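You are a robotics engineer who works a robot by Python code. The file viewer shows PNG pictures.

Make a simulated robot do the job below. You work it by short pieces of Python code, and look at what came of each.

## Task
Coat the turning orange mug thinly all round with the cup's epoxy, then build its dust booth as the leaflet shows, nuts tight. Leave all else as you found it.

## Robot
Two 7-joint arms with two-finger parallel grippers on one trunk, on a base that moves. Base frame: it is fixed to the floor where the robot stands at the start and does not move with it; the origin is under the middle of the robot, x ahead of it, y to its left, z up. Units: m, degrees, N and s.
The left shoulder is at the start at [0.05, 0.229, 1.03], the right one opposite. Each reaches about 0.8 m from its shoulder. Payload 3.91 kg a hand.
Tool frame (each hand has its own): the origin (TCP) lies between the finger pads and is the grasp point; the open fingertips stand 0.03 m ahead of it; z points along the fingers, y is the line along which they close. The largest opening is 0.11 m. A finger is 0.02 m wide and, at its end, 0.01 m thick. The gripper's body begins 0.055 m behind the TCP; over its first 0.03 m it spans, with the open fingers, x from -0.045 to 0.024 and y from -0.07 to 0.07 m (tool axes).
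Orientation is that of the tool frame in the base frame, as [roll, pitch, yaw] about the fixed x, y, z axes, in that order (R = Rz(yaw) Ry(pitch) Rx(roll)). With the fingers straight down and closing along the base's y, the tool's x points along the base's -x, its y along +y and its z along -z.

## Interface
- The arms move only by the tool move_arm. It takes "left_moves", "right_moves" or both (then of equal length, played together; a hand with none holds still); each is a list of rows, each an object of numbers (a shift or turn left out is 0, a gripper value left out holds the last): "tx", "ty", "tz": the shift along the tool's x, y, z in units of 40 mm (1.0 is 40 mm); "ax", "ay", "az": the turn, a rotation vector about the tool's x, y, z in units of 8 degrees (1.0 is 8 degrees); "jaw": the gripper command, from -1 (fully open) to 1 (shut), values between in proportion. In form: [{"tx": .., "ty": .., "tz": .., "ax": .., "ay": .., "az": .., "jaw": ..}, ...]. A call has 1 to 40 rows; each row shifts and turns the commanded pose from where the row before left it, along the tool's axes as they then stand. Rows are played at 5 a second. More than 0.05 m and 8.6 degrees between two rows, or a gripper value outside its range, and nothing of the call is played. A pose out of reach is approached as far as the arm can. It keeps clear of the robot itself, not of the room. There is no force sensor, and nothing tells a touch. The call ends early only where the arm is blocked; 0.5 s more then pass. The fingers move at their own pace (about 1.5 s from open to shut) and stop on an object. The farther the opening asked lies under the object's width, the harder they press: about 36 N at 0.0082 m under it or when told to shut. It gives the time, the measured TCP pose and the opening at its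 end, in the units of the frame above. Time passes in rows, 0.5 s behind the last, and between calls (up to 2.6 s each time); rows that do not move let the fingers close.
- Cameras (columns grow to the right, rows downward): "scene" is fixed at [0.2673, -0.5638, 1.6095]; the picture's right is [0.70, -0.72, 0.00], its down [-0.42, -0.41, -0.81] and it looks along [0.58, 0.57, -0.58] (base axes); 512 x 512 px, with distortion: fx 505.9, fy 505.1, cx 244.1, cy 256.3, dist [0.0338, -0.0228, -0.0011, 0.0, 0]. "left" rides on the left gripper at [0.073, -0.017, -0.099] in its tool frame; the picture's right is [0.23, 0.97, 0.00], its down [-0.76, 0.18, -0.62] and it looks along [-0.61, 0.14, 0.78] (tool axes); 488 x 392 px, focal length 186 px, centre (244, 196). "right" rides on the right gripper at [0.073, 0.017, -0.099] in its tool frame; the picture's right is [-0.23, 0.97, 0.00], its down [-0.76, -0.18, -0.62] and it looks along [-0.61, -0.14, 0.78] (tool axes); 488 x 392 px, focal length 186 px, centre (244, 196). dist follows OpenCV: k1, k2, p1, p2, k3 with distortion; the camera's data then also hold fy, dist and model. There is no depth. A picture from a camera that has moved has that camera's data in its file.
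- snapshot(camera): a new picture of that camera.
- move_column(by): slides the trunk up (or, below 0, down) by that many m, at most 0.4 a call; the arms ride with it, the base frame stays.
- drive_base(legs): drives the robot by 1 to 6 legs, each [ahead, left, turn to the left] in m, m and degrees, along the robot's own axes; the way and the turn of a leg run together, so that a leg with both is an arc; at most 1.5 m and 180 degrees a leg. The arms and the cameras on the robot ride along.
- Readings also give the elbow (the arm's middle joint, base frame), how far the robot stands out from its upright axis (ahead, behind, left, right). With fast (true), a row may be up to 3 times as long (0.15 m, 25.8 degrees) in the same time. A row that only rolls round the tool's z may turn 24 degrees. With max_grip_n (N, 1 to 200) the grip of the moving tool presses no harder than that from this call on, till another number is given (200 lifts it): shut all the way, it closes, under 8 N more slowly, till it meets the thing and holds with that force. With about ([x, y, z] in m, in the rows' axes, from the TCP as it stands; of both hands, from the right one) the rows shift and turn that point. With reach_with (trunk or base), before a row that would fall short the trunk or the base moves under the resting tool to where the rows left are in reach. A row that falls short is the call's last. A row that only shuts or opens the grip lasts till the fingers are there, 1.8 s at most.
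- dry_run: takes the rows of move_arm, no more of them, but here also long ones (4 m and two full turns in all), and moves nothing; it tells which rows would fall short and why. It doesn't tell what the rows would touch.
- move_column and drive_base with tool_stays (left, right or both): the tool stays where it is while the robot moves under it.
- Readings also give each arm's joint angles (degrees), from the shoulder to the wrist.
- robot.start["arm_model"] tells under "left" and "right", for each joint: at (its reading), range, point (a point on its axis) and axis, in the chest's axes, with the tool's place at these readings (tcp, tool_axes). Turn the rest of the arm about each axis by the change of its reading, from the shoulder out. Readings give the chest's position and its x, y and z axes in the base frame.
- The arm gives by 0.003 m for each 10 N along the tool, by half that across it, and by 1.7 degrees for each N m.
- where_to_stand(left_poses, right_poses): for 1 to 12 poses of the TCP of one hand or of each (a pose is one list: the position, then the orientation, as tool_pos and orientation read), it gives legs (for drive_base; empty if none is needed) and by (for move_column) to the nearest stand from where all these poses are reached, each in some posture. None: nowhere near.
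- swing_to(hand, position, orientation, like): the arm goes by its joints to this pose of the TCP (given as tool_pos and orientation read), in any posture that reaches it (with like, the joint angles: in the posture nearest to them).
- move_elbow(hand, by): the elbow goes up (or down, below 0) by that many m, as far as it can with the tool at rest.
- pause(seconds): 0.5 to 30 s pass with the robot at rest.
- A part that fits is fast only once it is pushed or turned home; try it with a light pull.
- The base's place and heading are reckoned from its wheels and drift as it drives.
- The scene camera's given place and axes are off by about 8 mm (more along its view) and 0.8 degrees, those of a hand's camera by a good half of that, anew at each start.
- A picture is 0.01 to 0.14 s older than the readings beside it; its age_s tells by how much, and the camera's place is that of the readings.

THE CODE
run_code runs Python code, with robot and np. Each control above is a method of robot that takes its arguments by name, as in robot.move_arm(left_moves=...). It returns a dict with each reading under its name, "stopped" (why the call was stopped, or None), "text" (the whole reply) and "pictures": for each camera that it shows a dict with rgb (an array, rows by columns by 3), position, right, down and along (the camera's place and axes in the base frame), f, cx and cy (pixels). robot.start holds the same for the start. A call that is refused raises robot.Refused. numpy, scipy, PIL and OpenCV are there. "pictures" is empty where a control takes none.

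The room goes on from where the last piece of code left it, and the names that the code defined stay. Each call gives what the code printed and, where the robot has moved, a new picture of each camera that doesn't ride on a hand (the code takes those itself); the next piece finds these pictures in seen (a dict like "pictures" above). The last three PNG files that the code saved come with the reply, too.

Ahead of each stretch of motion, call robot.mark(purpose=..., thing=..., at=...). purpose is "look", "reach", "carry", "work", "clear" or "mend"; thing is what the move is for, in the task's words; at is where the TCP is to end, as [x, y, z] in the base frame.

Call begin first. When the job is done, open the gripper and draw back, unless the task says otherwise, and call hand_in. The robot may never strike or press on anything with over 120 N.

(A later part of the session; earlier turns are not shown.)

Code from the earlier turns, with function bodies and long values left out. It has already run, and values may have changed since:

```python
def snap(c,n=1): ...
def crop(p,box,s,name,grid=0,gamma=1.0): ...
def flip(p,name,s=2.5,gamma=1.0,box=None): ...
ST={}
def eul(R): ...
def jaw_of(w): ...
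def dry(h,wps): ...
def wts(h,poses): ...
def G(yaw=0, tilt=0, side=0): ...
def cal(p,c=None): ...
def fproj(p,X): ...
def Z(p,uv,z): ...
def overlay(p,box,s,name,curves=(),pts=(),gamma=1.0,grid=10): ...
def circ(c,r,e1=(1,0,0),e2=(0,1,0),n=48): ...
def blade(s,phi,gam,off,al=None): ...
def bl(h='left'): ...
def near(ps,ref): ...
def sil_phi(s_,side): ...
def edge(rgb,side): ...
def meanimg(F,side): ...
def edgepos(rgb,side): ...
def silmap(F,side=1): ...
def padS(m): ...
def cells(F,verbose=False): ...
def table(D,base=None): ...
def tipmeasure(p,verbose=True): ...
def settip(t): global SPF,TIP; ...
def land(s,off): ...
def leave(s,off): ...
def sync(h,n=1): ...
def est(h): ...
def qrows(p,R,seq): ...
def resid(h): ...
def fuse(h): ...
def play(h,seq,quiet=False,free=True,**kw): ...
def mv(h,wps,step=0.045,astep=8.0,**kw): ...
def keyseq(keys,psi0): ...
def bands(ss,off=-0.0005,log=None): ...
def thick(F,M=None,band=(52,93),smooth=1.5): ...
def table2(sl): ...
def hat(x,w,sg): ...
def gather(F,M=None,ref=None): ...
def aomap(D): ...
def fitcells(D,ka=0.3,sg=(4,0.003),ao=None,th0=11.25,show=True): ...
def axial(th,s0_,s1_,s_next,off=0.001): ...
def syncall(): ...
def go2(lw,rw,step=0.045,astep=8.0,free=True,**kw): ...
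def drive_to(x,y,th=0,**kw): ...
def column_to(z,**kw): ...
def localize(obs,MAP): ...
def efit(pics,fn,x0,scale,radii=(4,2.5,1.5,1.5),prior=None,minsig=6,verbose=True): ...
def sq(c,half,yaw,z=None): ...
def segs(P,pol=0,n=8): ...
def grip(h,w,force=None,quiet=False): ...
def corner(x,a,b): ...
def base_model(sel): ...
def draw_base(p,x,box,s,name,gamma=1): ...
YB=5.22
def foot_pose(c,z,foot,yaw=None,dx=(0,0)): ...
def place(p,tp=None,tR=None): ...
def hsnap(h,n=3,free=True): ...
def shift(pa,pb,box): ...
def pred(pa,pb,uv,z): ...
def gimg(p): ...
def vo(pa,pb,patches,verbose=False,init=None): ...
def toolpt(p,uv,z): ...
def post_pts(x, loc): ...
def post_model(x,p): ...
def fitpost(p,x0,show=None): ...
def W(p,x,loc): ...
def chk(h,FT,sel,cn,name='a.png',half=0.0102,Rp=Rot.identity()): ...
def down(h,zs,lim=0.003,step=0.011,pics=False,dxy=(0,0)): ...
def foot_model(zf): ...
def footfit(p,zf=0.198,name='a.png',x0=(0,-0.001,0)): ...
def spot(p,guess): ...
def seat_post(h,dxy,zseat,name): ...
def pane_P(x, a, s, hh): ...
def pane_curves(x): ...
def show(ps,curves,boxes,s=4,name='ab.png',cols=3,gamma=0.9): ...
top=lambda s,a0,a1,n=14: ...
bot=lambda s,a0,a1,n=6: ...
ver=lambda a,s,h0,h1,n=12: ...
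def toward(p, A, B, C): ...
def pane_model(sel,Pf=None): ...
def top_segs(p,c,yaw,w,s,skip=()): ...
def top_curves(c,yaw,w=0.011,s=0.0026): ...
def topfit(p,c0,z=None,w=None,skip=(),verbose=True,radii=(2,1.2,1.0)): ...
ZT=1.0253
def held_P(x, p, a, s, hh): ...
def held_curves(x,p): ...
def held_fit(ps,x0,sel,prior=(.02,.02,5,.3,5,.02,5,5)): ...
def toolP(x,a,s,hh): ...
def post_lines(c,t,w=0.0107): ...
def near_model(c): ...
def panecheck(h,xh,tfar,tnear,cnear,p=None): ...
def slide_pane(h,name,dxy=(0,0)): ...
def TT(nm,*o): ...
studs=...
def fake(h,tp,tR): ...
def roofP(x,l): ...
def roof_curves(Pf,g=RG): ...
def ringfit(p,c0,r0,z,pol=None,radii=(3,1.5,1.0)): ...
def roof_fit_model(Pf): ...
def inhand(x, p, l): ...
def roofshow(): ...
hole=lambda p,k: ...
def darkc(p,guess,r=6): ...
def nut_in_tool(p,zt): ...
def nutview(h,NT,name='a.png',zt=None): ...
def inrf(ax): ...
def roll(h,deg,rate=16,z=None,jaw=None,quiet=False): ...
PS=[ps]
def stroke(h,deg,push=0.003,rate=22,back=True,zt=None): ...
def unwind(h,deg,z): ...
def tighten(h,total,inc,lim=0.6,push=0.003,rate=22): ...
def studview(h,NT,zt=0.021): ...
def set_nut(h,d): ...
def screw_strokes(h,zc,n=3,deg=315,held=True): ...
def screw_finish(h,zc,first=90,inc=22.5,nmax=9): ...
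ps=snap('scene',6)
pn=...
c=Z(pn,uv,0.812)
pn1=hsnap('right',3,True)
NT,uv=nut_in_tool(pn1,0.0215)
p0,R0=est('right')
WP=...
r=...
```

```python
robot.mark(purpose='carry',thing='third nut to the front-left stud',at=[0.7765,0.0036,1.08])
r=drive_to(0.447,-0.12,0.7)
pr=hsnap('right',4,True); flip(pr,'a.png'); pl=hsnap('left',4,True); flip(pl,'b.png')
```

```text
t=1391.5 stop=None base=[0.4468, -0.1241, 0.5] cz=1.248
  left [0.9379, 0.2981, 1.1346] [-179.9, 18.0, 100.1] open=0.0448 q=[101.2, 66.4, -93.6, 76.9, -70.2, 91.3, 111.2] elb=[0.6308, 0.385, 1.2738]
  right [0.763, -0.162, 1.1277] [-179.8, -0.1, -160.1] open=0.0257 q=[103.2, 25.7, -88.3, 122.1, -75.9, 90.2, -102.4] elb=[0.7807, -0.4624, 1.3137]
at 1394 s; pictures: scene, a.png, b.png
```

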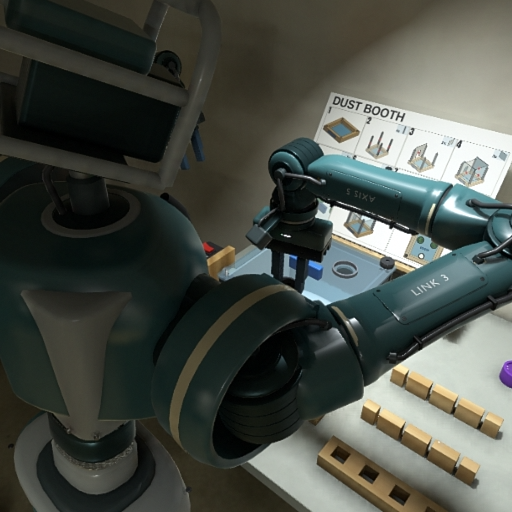

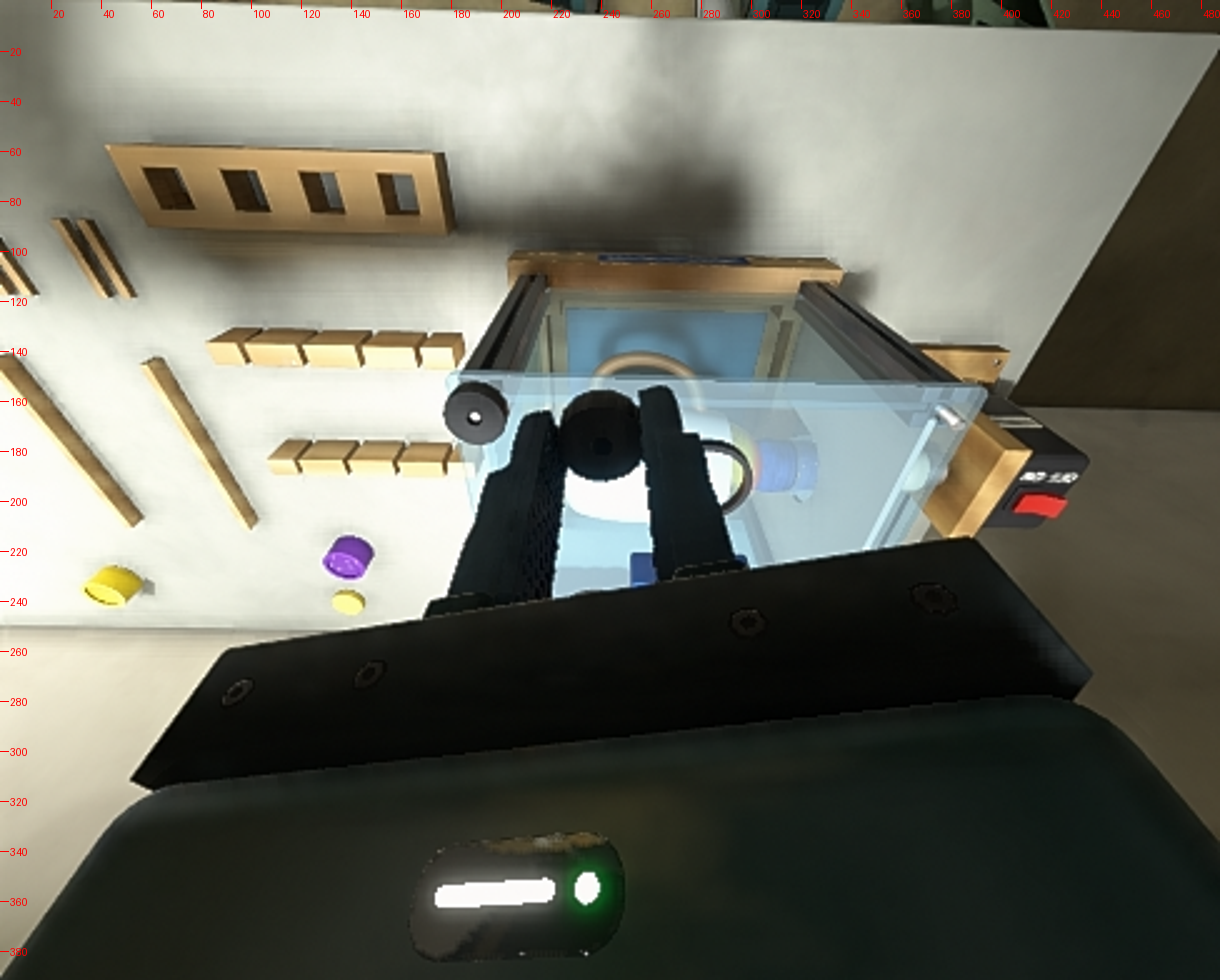

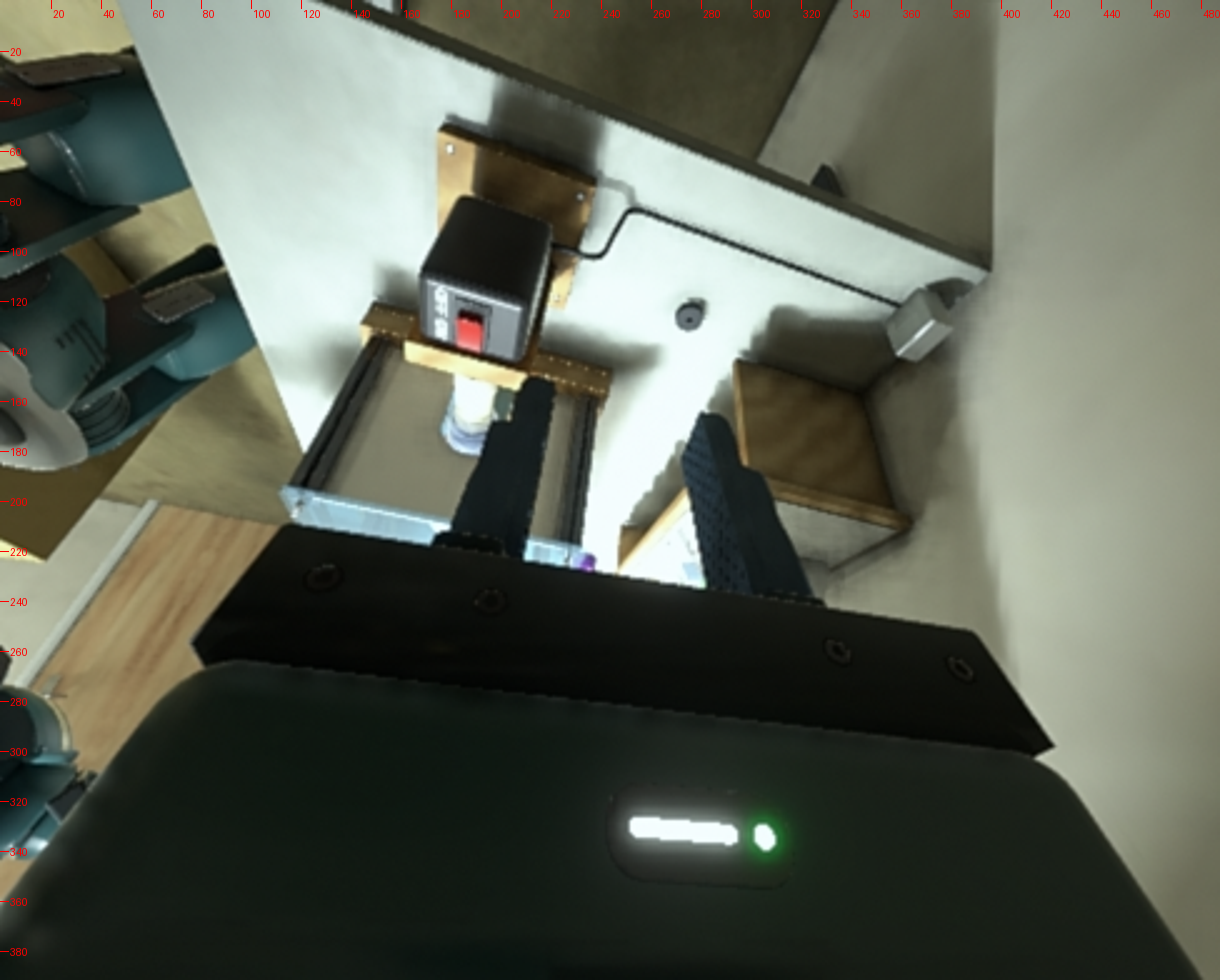

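```python
print('FR',Z(pr,(189.4,166),1.042),'FL',Z(pr,(381.8,168.3),1.042),'D',Z(pl,(275.2,126.2),0.812))
sFL=Z(pr,(381.8,168.3),1.042)
NT,uv=nut_in_tool(pr,0.021); print(NT)
Rt=G(250,0); tgt=np.r_[sFL[:2],1.10]-Rt.apply([NT[0],NT[1],0])
WP=[((0.772,-0.02,1.115),G(247,0)),(tgt,Rt,None,0.008),(tgt,None)]
r=dry('right',WP)
if 'every row' in r['text']:
    r=mv('right',WP); pn2,NT,ax=studview('right',NT)
```

```text
FR [ 0.796  -0.2165  1.042 ] FL [ 0.7737 -0.0005  1.042 ] D [1.0511 0.1509 0.812 ]
[-0.0003  0.0004  0.021 ]
every row is in reach
t=1399.0 right at [ 0.774 -0.001  1.1  ] res mm [ 0.8 -0.6 -0.1] deg [-0.3  0.1 -0.2] open 0.0257 q [97.2, -4.7, -88.6, 94.2, -82.7, 90.5, -150.0]
nut in tool [-0.0003 -0.0012  0.021 ] [350.0, -20.0]
at 1400 s; pictures: scene, a.png
```

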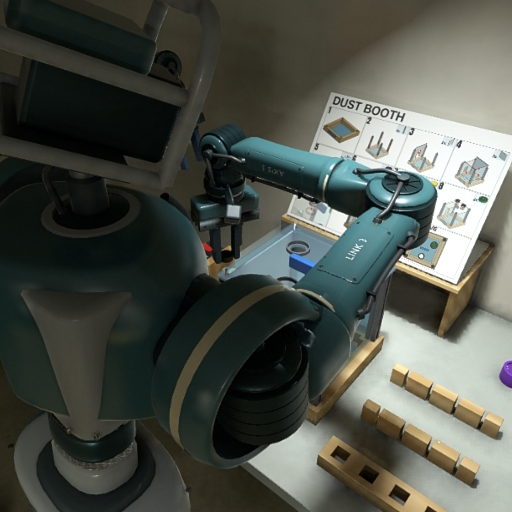

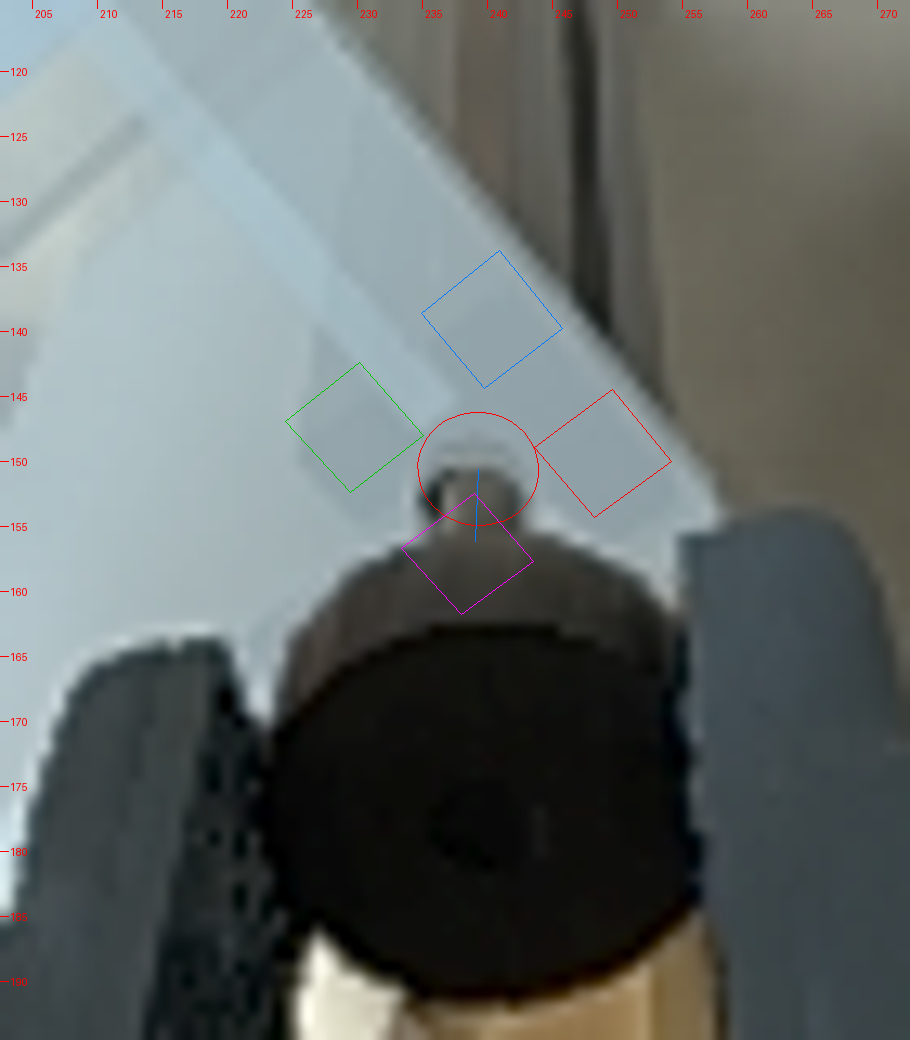

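```python
NT=toolpt(pn2,(239.7,178),0.021); ax=pn2['tp']+pn2['tR'].apply(NT)
d=Z(pn2,(239.7,153.9),1.0303)-ax; print(NT,d)
pn4=set_nut('right',d)
if pn4 is not False: crop(pn4,(205,125,275,200),13,'a.png',5,0.6); print(pn4['tp'])
```

```text
[-0.0004 -0.0001  0.021 ] [ 0.0025  0.0025 -0.0487]
t=1404.6 right at [0.7769 0.0012 1.0705] res mm [0.4 0.9 0.5] deg [-0.1  0.1 -0.1] open 0.0257 q [94.6, -5.3, -91.5, 93.4, -85.4, 88.0, -150.4]
t=1405.4 right at [0.7769 0.0012 1.064 ] res mm [ 1.3 -0.8  3.7] deg [-0.   0.1 -0.1] open 0.0257 q [94.2, -5.2, -91.9, 93.4, -85.8, 87.7, -150.5]
[0.7782 0.0004 1.0677]
at 1406 s; pictures: scene, a.png
```

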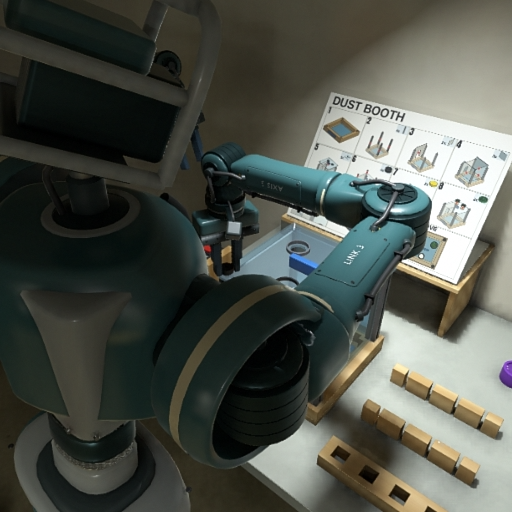

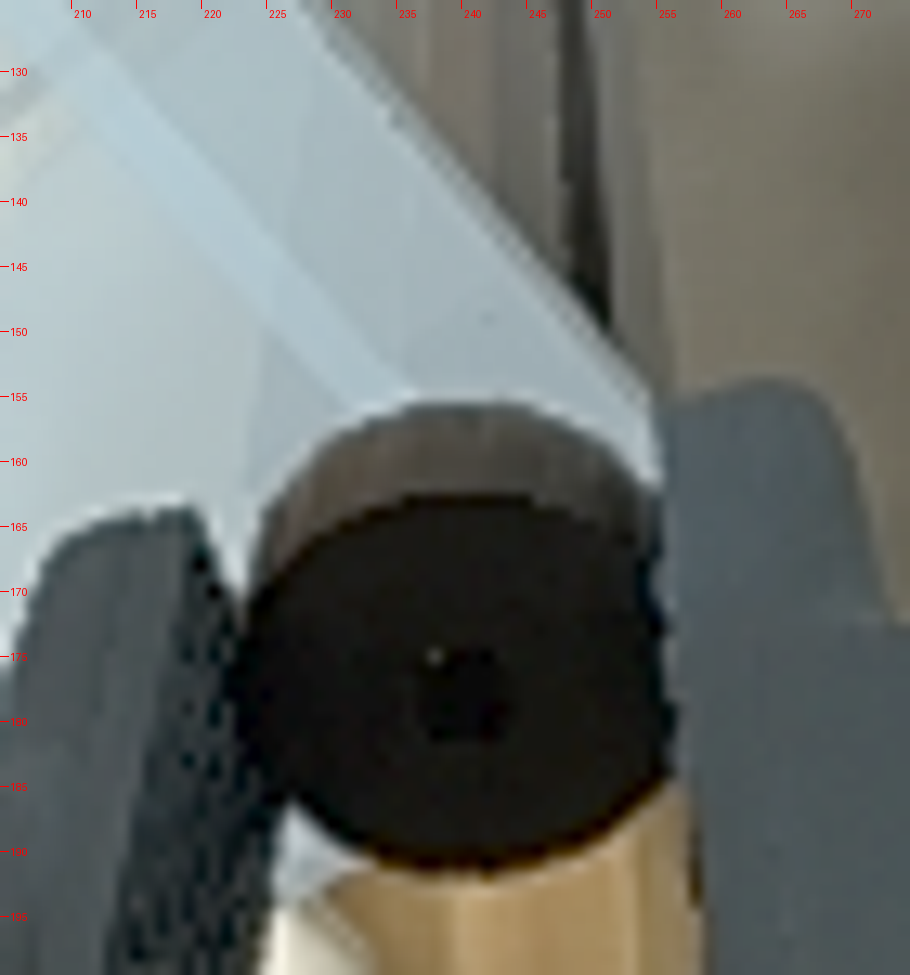

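```python
def screw_finish(h,zc,first=150,inc=15,nmax=8):
    grip(h,None,quiet=True); done=0; z=zc-0.002; omin=ST[h+'_opening']; peak=0
    for d in [first]+[inc]*nmax:
        r=roll(h,d,rate=22.5 if d>30 else inc,z=z); z=None; done+=d; tq=resid(h)[1][2]; peak=max(peak,tq); omin=min(omin,r[h+'_opening'])
        if r['stopped'] or tq>2.4 or (peak>1.1 and r[h+'_opening']>omin+0.0004): break
    print('turned',done,'peak deg',peak); return done,peak
robot.mark(purpose='work',thing='screw the front-left nut down tight',at=[0.7775,0.001,1.064])
p0,R0=est('right'); mv('right',[((0.7774,0.001,1.065),None)],free=False,quiet=True)
zc,ok=screw_strokes('right',1.0675)
if ok: done,peak=screw_finish('right',zc)
pb=hsnap('right',4,False); crop(pb,(205,125,275,200),13,'a.png',5,0.6)
```

```text
t=1410.1 z=1.0673 res mm [-0.3  0.4  2.8] deg [0.32 0.03 0.15] open 0.025 J7 160.8
t=1414.1 z=1.0679 res mm [-0.1  1.2  1.3] deg [-0.05  0.02  0.2 ] open 0.0362 J7 -150.8
t=1418.4 z=1.0679 res mm [ 0.4 -0.7  4.3] deg [ 0.37 -0.06 -0.05] open 0.025 J7 161.7
t=1422.6 z=1.0663 res mm [ 0.8 -0.4  0.6] deg [0.08 0.08 0.  ] open 0.0363 J7 -150.6
t=1426.7 z=1.0654 res mm [ 0.3 -0.3  2.7] deg [ 0.23 -0.01  0.15] open 0.0251 J7 162.0
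t=1430.7 z=1.0656 res mm [-0.1 -0.3  0.7] deg [0.08 0.08 0.1 ] open 0.0359 J7 -150.6
t=1433.5 z=1.0660 res mm [-0.3  0.3  3.1] deg [ 0.34 -0.02  0.43] open 0.025 J7 -1.3
t=1434.5 z=1.0659 res mm [-0.1  0.3  3. ] deg [ 0.53 -0.18  0.53] open 0.025 J7 13.7
t=1435.1 z=1.0659 res mm [ 0. -0.  3.] deg [ 0.55 -0.09  1.03] open 0.0252 J7 28.1
t=1435.9 z=1.0658 res mm [-0.1 -0.2  2.9] deg [ 0.59 -0.11  1.43] open 0.0253 J7 42.7
t=1436.5 z=1.0661 res mm [-0.9  0.3  3.2] deg [0.36 0.   0.73] open 0.0268 J7 58.3
turned 210 peak deg 1.4264525264260597
at 1437 s; pictures: scene, a.png
```

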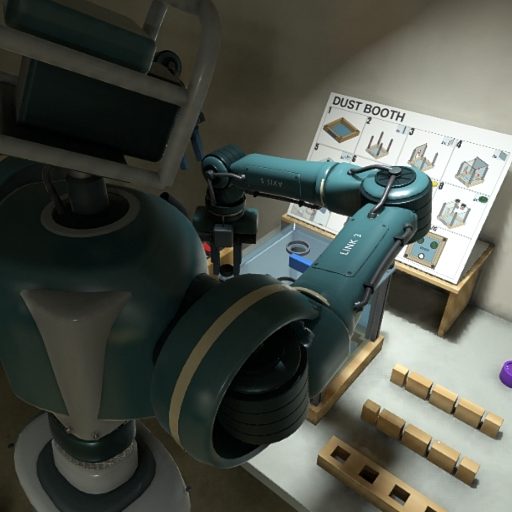

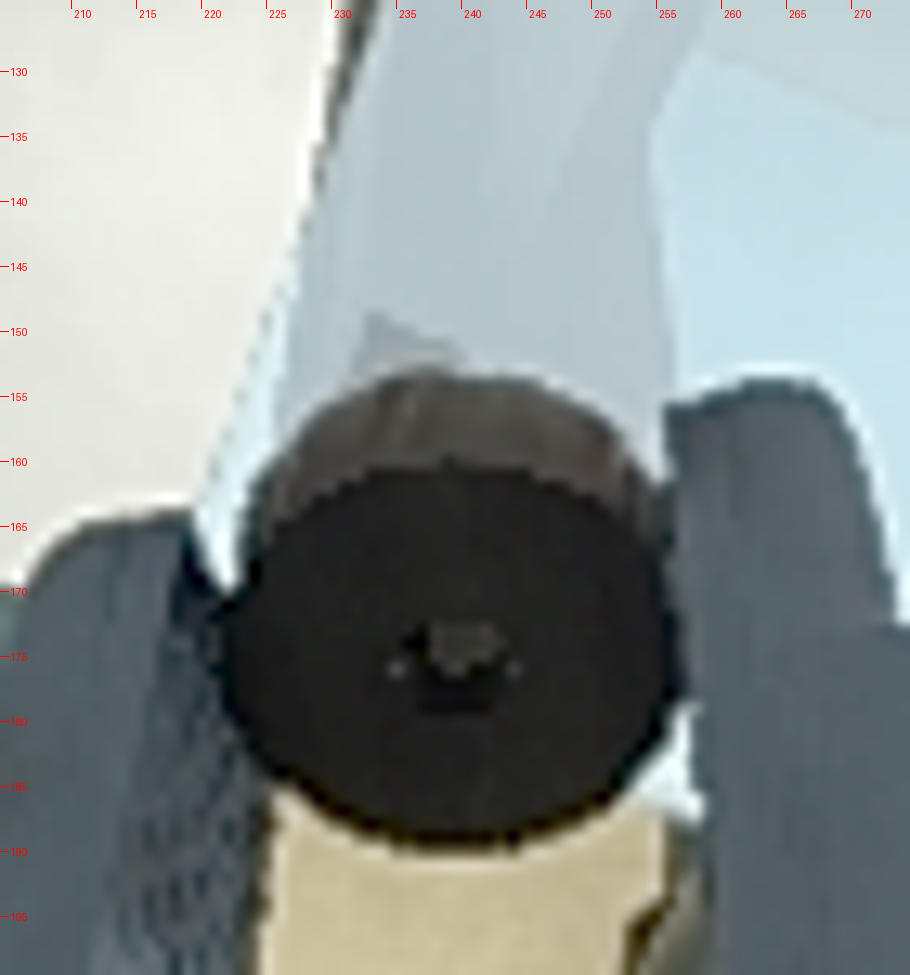

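```python
robot.mark(purpose='clear',thing='front-left nut',at=[0.82,-0.45,1.13])
p0,R0=est('right'); print(eul(R0))
r=mv('right',[((p0[0],p0[1],1.066),None,jaw_of(0.055)),((p0[0],p0[1],1.066),None),((p0[0],p0[1],1.066),None),((p0[0],p0[1],1.11),None),((0.79,-0.15,1.135),None),((0.84,-0.50,1.13),None)])
robot.mark(purpose='reach',thing='fourth nut, behind the turner',at=[1.049,0.156,0.835])
r=column_to(1.15)
RD=G(120,-15); zt=RD.apply([0,0,1]); nD=np.array([1.0525,0.1495,0.809]); tD=nD-0.0265*zt
WP=[((0.985,0.262,1.03),G(110,-16),jaw_of(0.042)),(tD-0.13*zt+[0,0.02,0],RD),(tD-0.06*zt,RD,None,0.025)]
r=dry('left',WP+[(tD,RD)])
if 'every row' in r['text']:
    r=mv('left',WP); pn=hsnap('left',6,True); flip(pn,'a.png')
```

```text
[np.float64(179.92), np.float64(0.13), np.float64(39.87)]
t=1441.3 right at [ 0.84 -0.5   1.13] res mm [-0.3 -0.2  1.8] deg [0.4 0.  0. ] open 0.055 q [107.0, 78.7, -95.0, 110.8, -82.4, 99.6, -6.5]
t=1443.1 stop=None base=[0.4468, -0.1238, 0.5] cz=1.155
  left [0.938, 0.2979, 1.0414] [-179.9, 18.0, 100.1] open=0.0448 q=[100.4, 66.4, -92.5, 76.9, -70.6, 91.6, 111.3] elb=[0.6324, 0.3893, 1.1794]
  right [0.8396, -0.5022, 1.037] [-179.9, -0.1, 39.9] open=0.055 q=[104.8, 78.6, -93.2, 110.9, -83.0, 99.4, -6.3] elb=[0.5838, -0.6465, 1.1724]
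every row is in reach
t=1445.5 left at [1.0413 0.1689 0.8926] res mm [-1.  -0.1 -2.7] deg [-0.  -0.1  0. ] open 0.0416 q [85.7, 41.8, -98.6, 64.8, -78.2, 66.4, 139.3]
at 1447 s; pictures: scene, a.png
```

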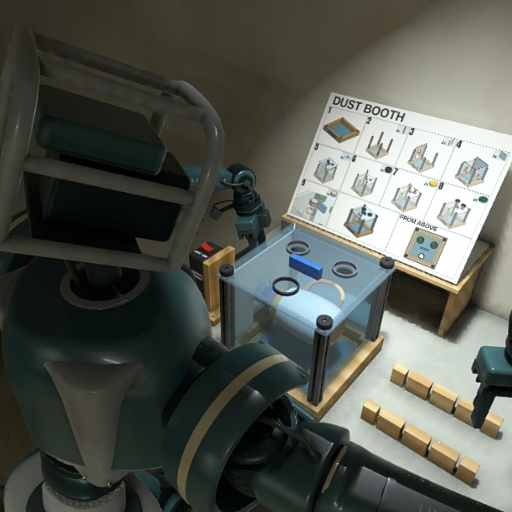

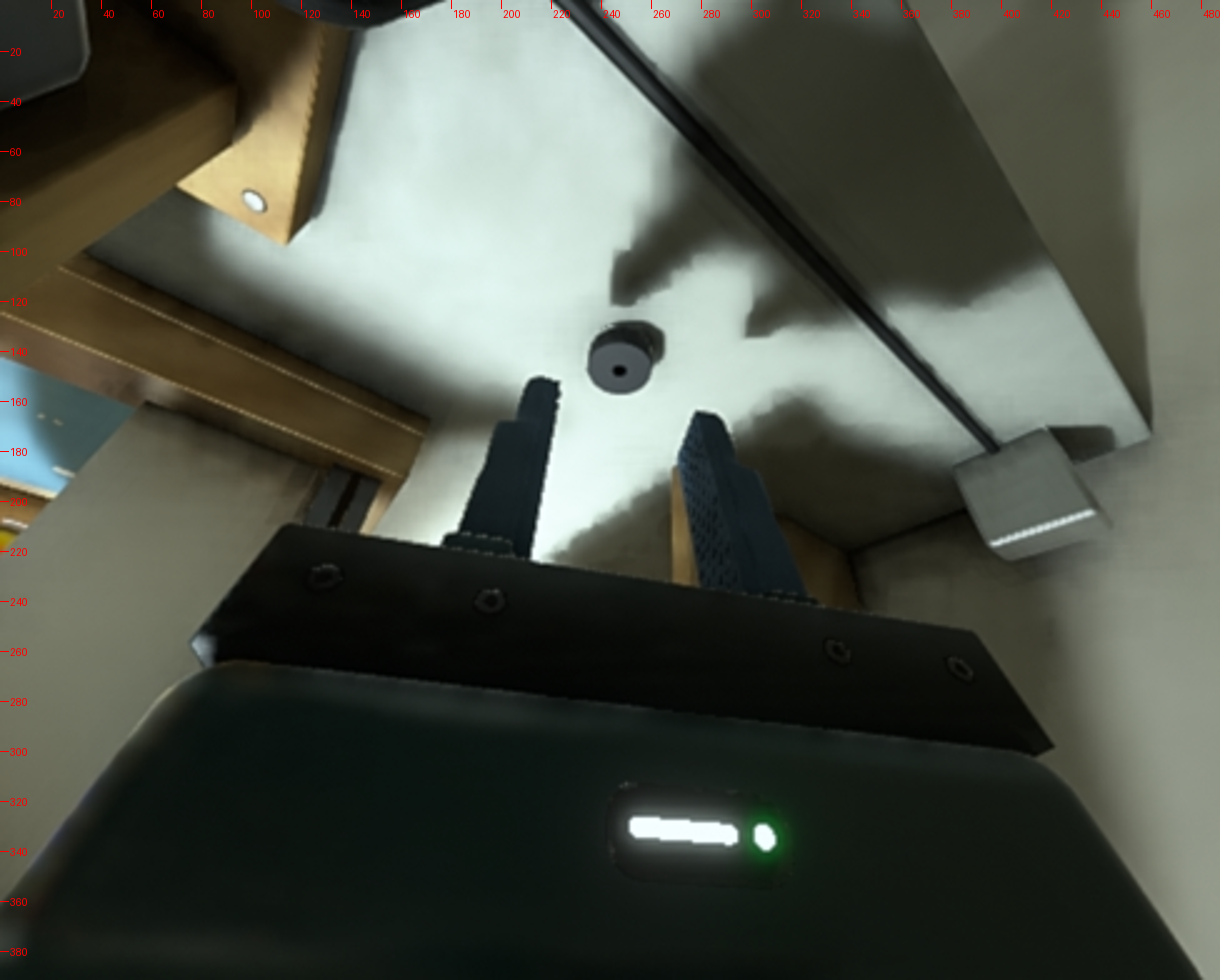

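```python
print(est('left'))
print(Z(pn,darkc(pn,(247,147.5),4),0.812))
print(nD,tD,zt)
```

```text
(array([1.0408, 0.1689, 0.8912]), Rotation.from_matrix(array([[-0.4828,  0.8659,  0.1306],
                            [ 0.8363,  0.5002, -0.2245],
                            [-0.2597,  0.0008, -0.9657]])))
[1.0562 0.1448 0.812 ]
[1.0525 0.1495 0.809 ] [1.0491 0.1554 0.8346] [ 0.1294 -0.2241 -0.9659]
at 1447 s; pictures: none, as the robot has not moved
```

```python
pn2=hsnap('left',5,True)
uv=darkc(pn2,(247,147.5),4); print(uv,Z(pn2,uv,0.812),Z(pn2,uv,0.810))
overlay(pn2,(207,110,287,190),11,'a.png',top_curves([1.0562,0.1448,0.812],0,0.0104,0.003)+[circ([1.0562,0.1448,0.80],0.0104)],grid=5,gamma=0.7)
flip(pn2,'b.png')
print(pn2['position'],pn2['tp'])
```

```text
[247.3479 147.8896] [1.0562 0.1448 0.812 ] [1.0573 0.1436 0.81  ]
[0.9761 0.2439 0.9678] [1.0408 0.1689 0.8912]
at 1450 s; pictures: a.png, b.png
```

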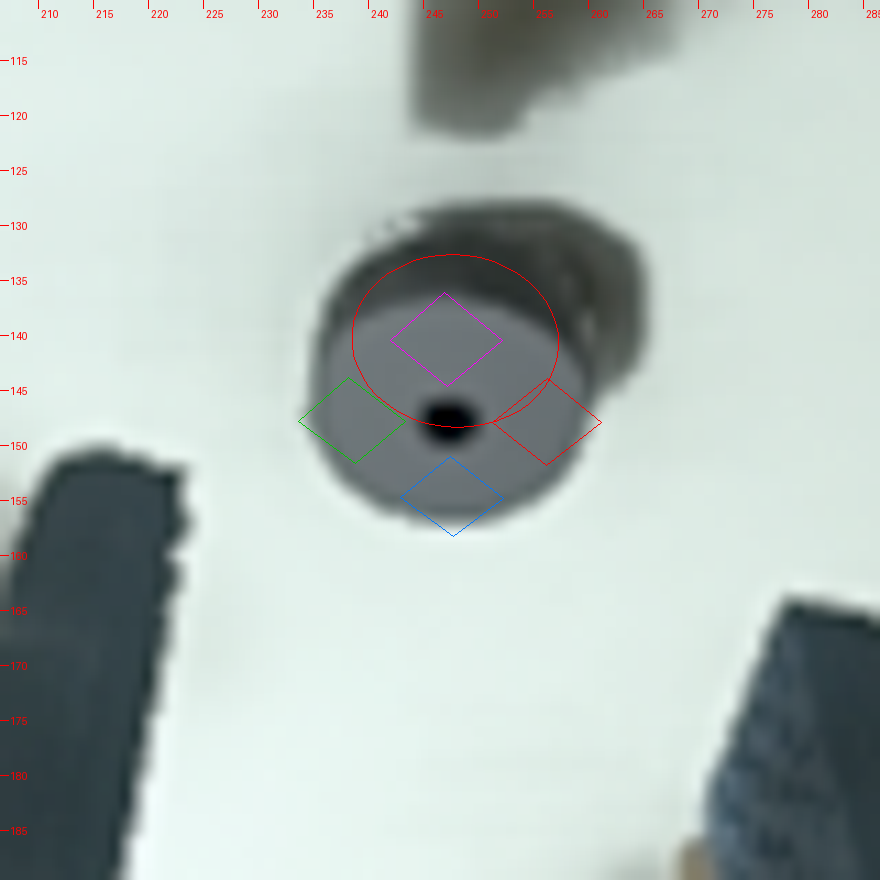

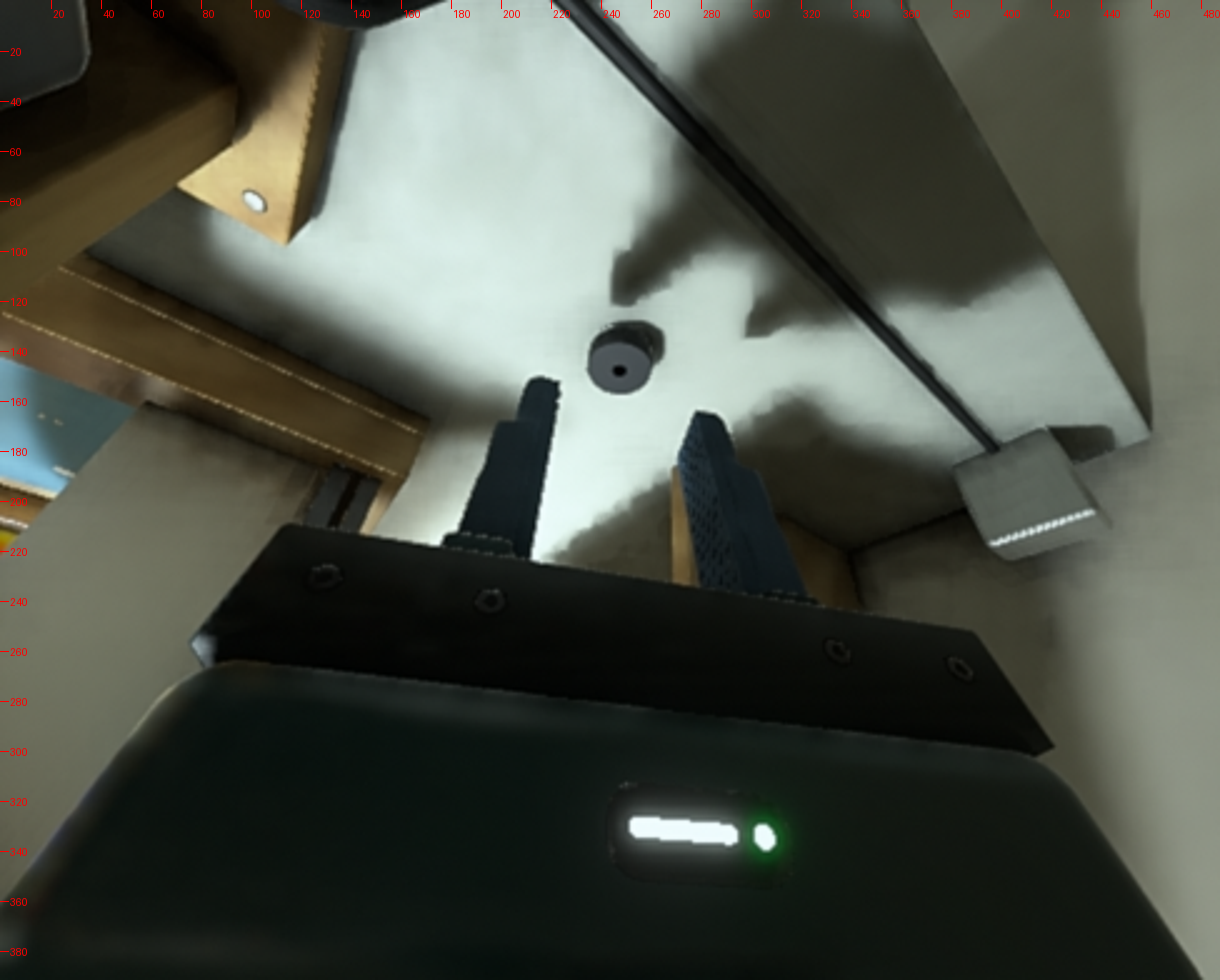

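```python
nD=np.array([1.0555,0.1457,0.809]); tD=nD-0.0265*zt
print(RD.inv().apply(np.array([1.078,0.131,0.973])-tD))
robot.mark(purpose='reach',thing='fourth nut',at=list(map(float,tD)))
r=mv('left',[(tD-0.012*zt,RD,None,0.02),(tD-0.012*zt,RD)],free=False)
e,ea=resid('left')
if np.linalg.norm(e)<0.0035 and not r['stopped']:
    r=mv('left',[(tD,RD,None,0.008)],free=False)
p=hsnap('left',4,False); crop(p,(190,120,310,220),9,'a.png',10,0.7)
```

```text
[-0.0656  0.0121 -0.1257]
t=1451.4 left at [1.0505 0.1543 0.8462] res mm [ 1.2  2.4 -0.8] deg [ 0.  -0.2  0.1] open 0.0416 q [80.8, 36.9, -98.6, 58.1, -78.4, 62.6, 137.1]
t=1452.2 left at [1.0521 0.1516 0.8346] res mm [-1.6  0.3  0.5] deg [-0.1 -0.3  0.1] open 0.0416 q [79.7, 35.9, -98.7, 57.1, -78.5, 61.6, 136.8]
at 1453 s; pictures: scene, a.png
```

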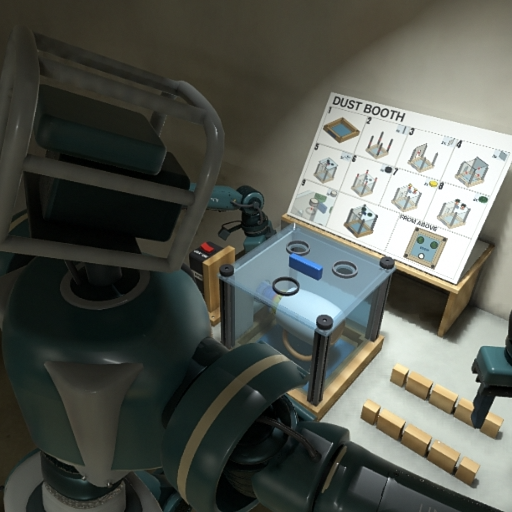

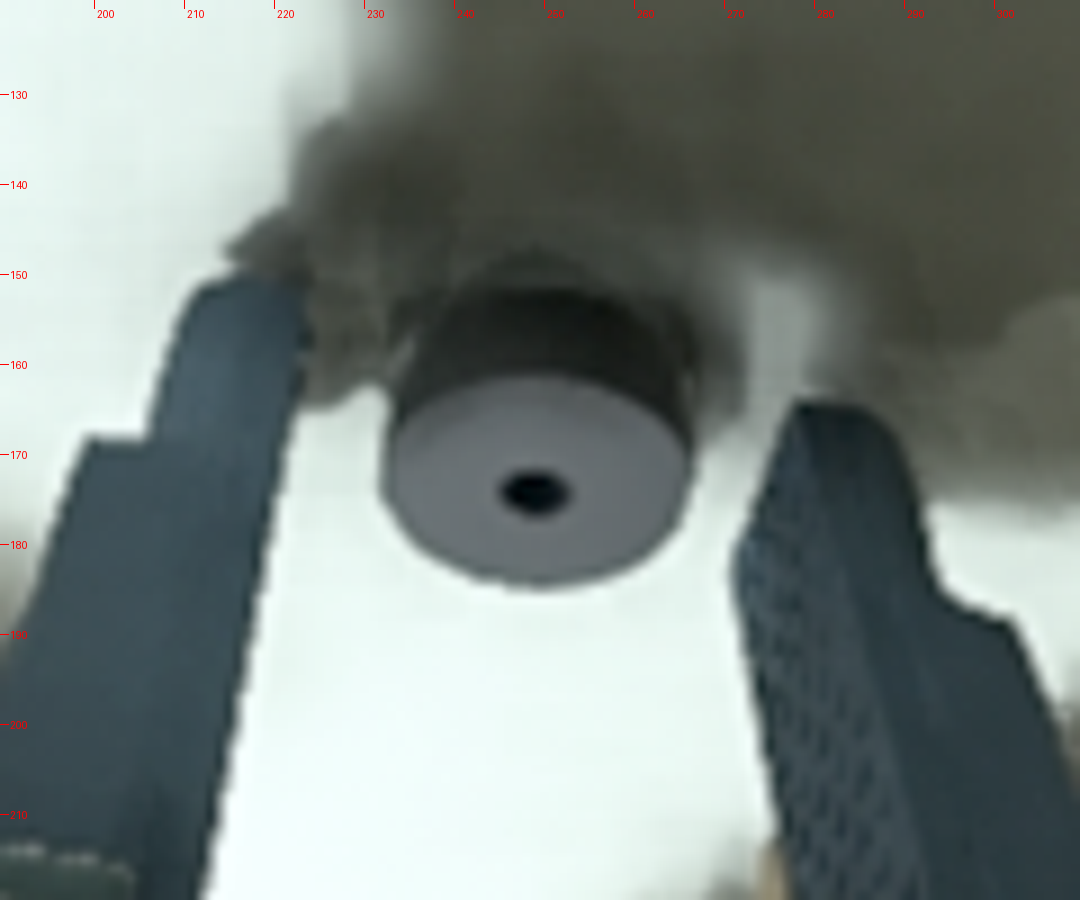

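```python
print(Z(p,darkc(p,(249,174),5),0.812), p['tp'])
robot.mark(purpose='reach',thing='fourth nut',at=list(map(float,tD)))
grip('left',None)
pg=hsnap('left',5,False); uvD=darkc(pg,(249,174),5); X=Z(pg,uvD,0.812); NTD=pg['tR'].inv().apply(X-pg['tp']); print(uvD,X,NTD)
print(studs)
sBL=np.array([0.996,0.0215,1.042])
for yaw in (120,105,90,75,60):
    Rr=G(yaw,-15); t=sBL+np.array([0,0,0.03])-Rr.apply(NTD)
    print(yaw,t); dry('left',[(tD-0.06*zt,RD),(tD-0.17*zt+np.array([0,0.0,0]),RD),((1.0,0.15,1.11),RD),(t+np.array([0,0,0.015]),Rr),(t-np.array([0,0,0.03]),Rr)])
```

```text
[1.0559 0.1446 0.812 ] [1.0505 0.1519 0.8351]
t=1453.8 left grip open 0.0267 res mm [-1.7  0.4  0.5] deg [ 0.  -0.2  0.1]
[247.7029 172.8814] [1.0539 0.1452 0.812 ] [-0.0014 -0.0004  0.0243]
{'FL': array([0.7765, 0.0036, 1.042 ]), 'FR': array([ 0.7976, -0.2155,  1.042 ]), 'BL': array([0.9956, 0.0236, 1.042 ]), 'BR': array([ 1.0163, -0.1952,  1.042 ])}
120 [0.9926 0.0283 1.0951]
every row is in reach
105 [0.9944 0.029  1.0951]
every row is in reach
90 [0.9964 0.0291 1.0951]
every row is in reach
75 [0.9984 0.0288 1.0951]
every row is in reach
60 [1.0002 0.0279 1.0951]
every row is in reach
at 1455 s; pictures: scene
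```

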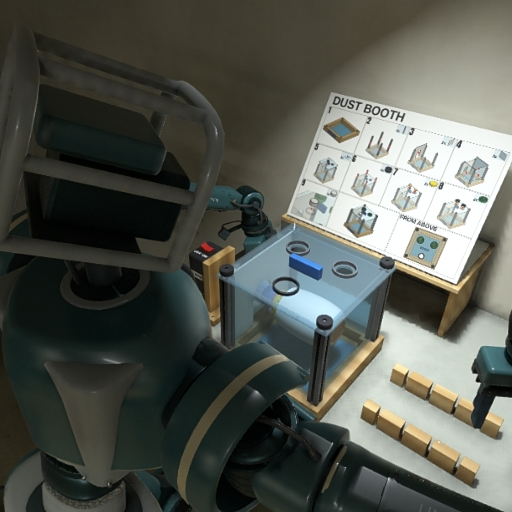

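```python
NTD=np.array([-0.0012,0.0,0.0243])
tS=sBL+np.array([0,0,0.028])-RD.apply(NTD)
robot.mark(purpose='carry',thing='fourth nut to the back-left stud',at=list(map(float,tS)))
r=mv('left',[(tD-0.02*zt,RD,None,0.012),(tD-0.17*zt,RD,None,0.035),((1.012,0.17,1.08),RD),((1.0,0.12,1.112),RD),(tS+np.array([0,0.015,0.012]),RD,None,0.03),(tS,RD,None,0.01),(tS,RD)])
pv=hsnap('left',6,True)
ax=pv['tp']+pv['tR'].apply(NTD); print(ax)
overlay(pv,(205,110,295,200),11,'a.png',[circ([ax[0],ax[1],1.0303],0.0045),np.array([[ax[0],ax[1],1.0303],[ax[0],ax[1],1.042]]),circ(ax,0.0028)]+top_curves([ax[0],ax[1],ZT],YB,0.0104,0.003),grid=5,gamma=0.7)
flip(pv,'b.png')
```

```text
t=1459.2 left at [0.9923 0.0279 1.0931] res mm [-1.4  0.1 -1. ] deg [ 0.  -0.2  0.1] open 0.0265 q [107.3, 34.5, -93.8, 81.0, -73.5, 83.6, 166.4]
[0.9956 0.0215 1.0696]
at 1460 s; pictures: scene, a.png, b.png
```

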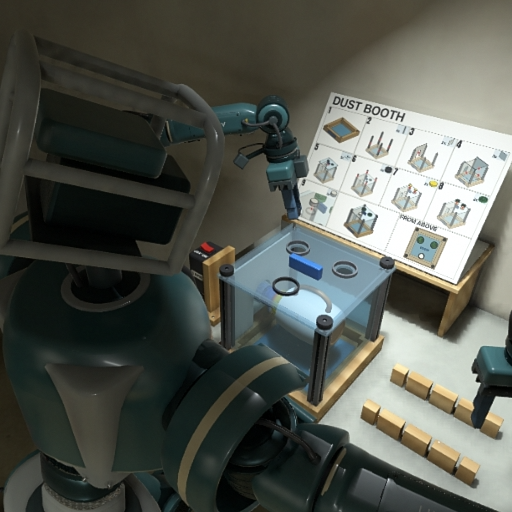

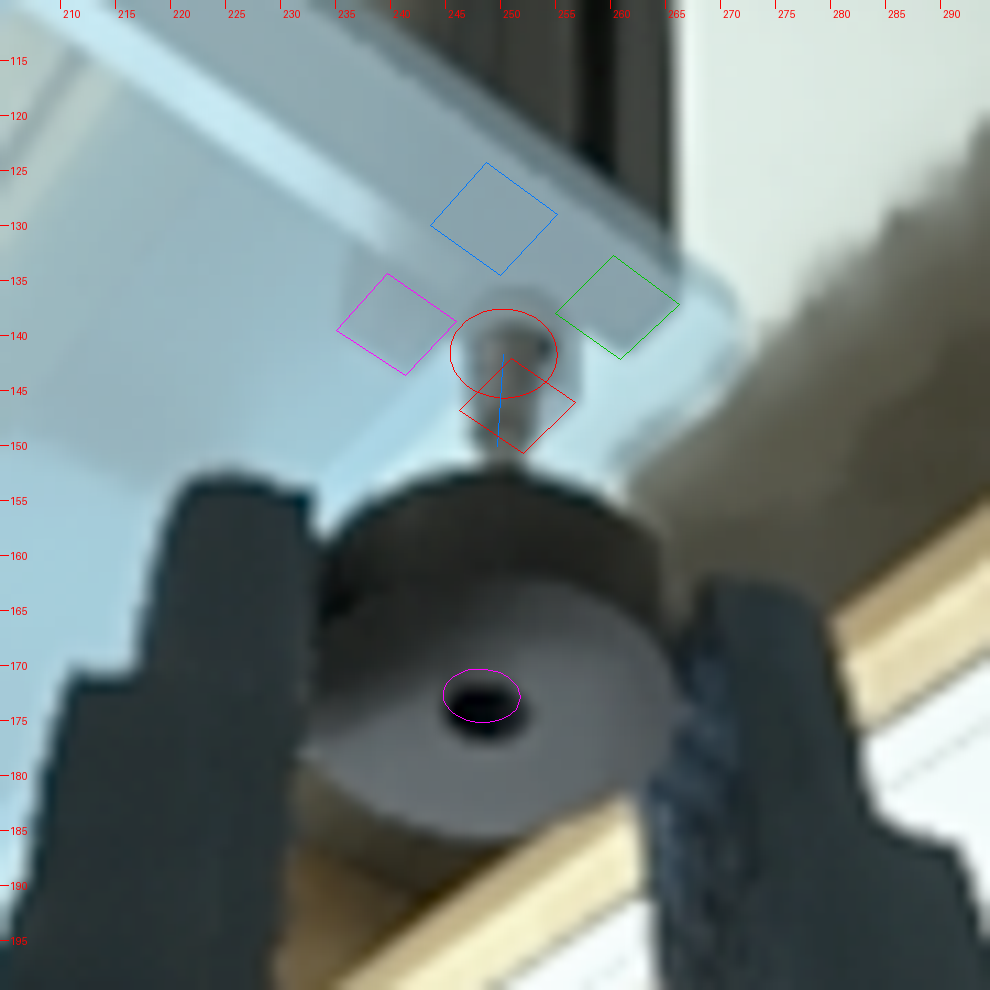

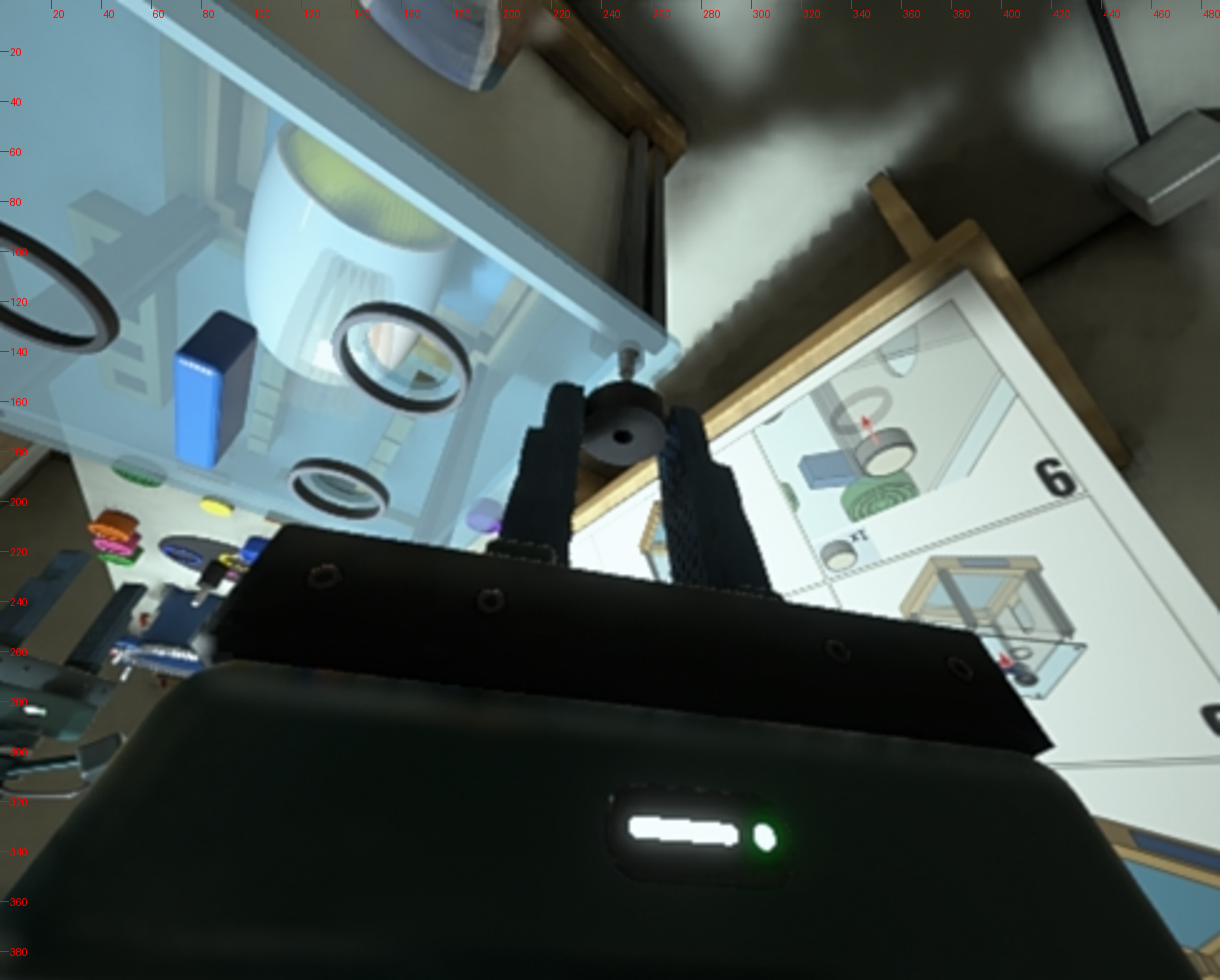

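```python
uv=darkc(pv,(248.7,174.5),5); print(uv)
Xn=Z(pv,uv,ax[2]); print('nut',Xn, pv['tR'].inv().apply(Xn-pv['tp']))
print('base',Z(pv,(251.3,141.3),1.0303),'tip',Z(pv,(250.2,149.7),1.042))
# size check of nut top for depth
for dz in (-0.002,0,0.002):
    X=Z(pv,uv,ax[2]+dz); c=fproj(cal(pv),circ(X,0.0138)); print(dz,X,c[:,0].min(),c[:,0].max(),c[:,1].min(),c[:,1].max())
overlay(pv,(225,130,275,192),16,'a.png',[circ(Xn,0.0138),circ(Xn-np.array([0,0,0.012]),0.0138),circ(Xn,0.003)],grid=5,gamma=0.6)
print(ZT)
```

```text
[247.7669 172.9697]
nut [0.9954 0.0211 1.0696] [-0.0015 -0.0003  0.0244]
base [0.9959 0.0225 1.0303] tip [0.9956 0.0221 1.042 ]
-0.002 [0.9968 0.0195 1.0676] 230.89058218732666 264.78469443720354 160.287581578779 183.9268752800531
0 [0.9954 0.0211 1.0696] 230.56241983821135 265.1167225232541 160.02201418196546 184.1245519362462
0.002 [0.9941 0.0227 1.0716] 230.22124206779156 265.4619645745702 159.74508676638024 184.32949212915068
1.0253
at 1460 s; pictures: a.png
```

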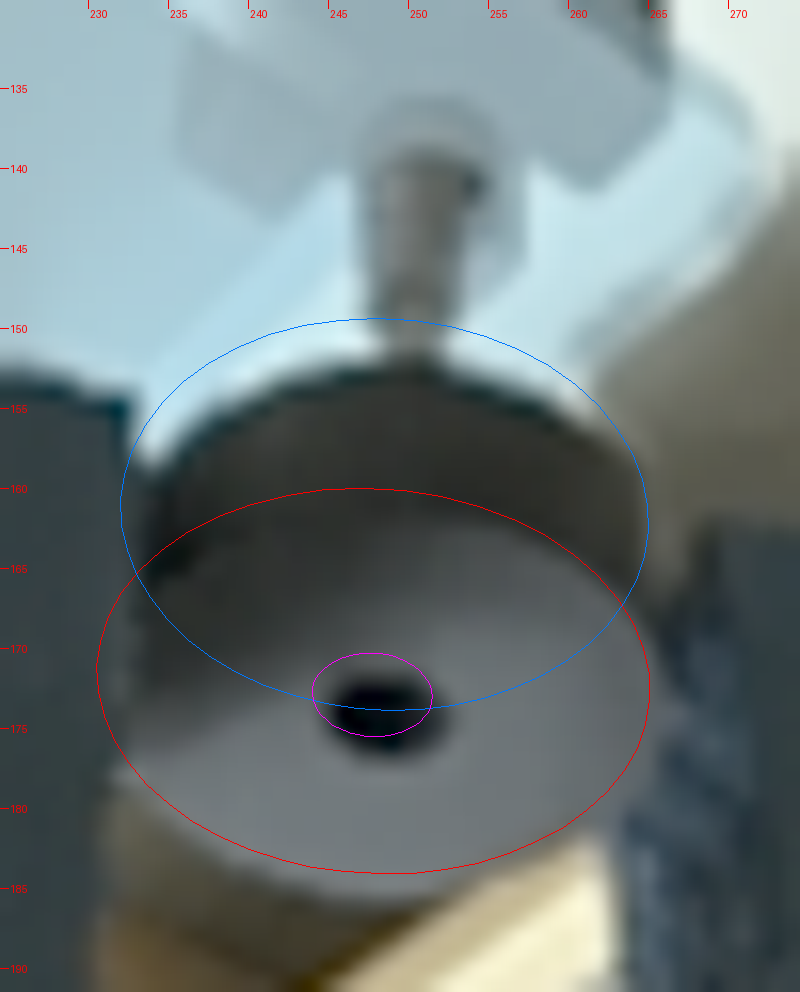

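```python
Xn=Z(pv,(248.7,174.3),ax[2]); NTD=pv['tR'].inv().apply(Xn-pv['tp']); print(Xn,NTD)
d=0.8*(np.array([0.9957,0.0222,0])-np.r_[Xn[:2],0]); print(d)
p0,R0=est('left'); q=p0+d
robot.mark(purpose='carry',thing='fourth nut onto the back-left stud',at=[float(q[0]),float(q[1]),1.067])
mv('left',[(np.r_[q[:2],1.081],None,None,0.008),(np.r_[q[:2],1.081],None),(np.r_[q[:2],1.0726],None,None,0.003)],free=False)
if resid('left')[0][2]>0.003: print('on the tip')
else:
    ok,s=down('left',[1.0665],lim=0.02,step=0.004,pics=False)
p=hsnap('left',5,False); crop(p,(205,110,295,200),11,'a.png',5,0.7)
```

```text
[0.997  0.0205 1.0696] [-0.0027  0.0007  0.0247]
[-0.0011  0.0014  0.    ]
t=1462.0 left at [0.9908 0.0293 1.0726] res mm [-0.2 -0.3  4.2] deg [-0.1 -0.3  0.1] open 0.0265 q [105.8, 35.4, -94.3, 82.7, -74.7, 81.5, 166.7]
on the tip
at 1463 s; pictures: scene, a.png
```

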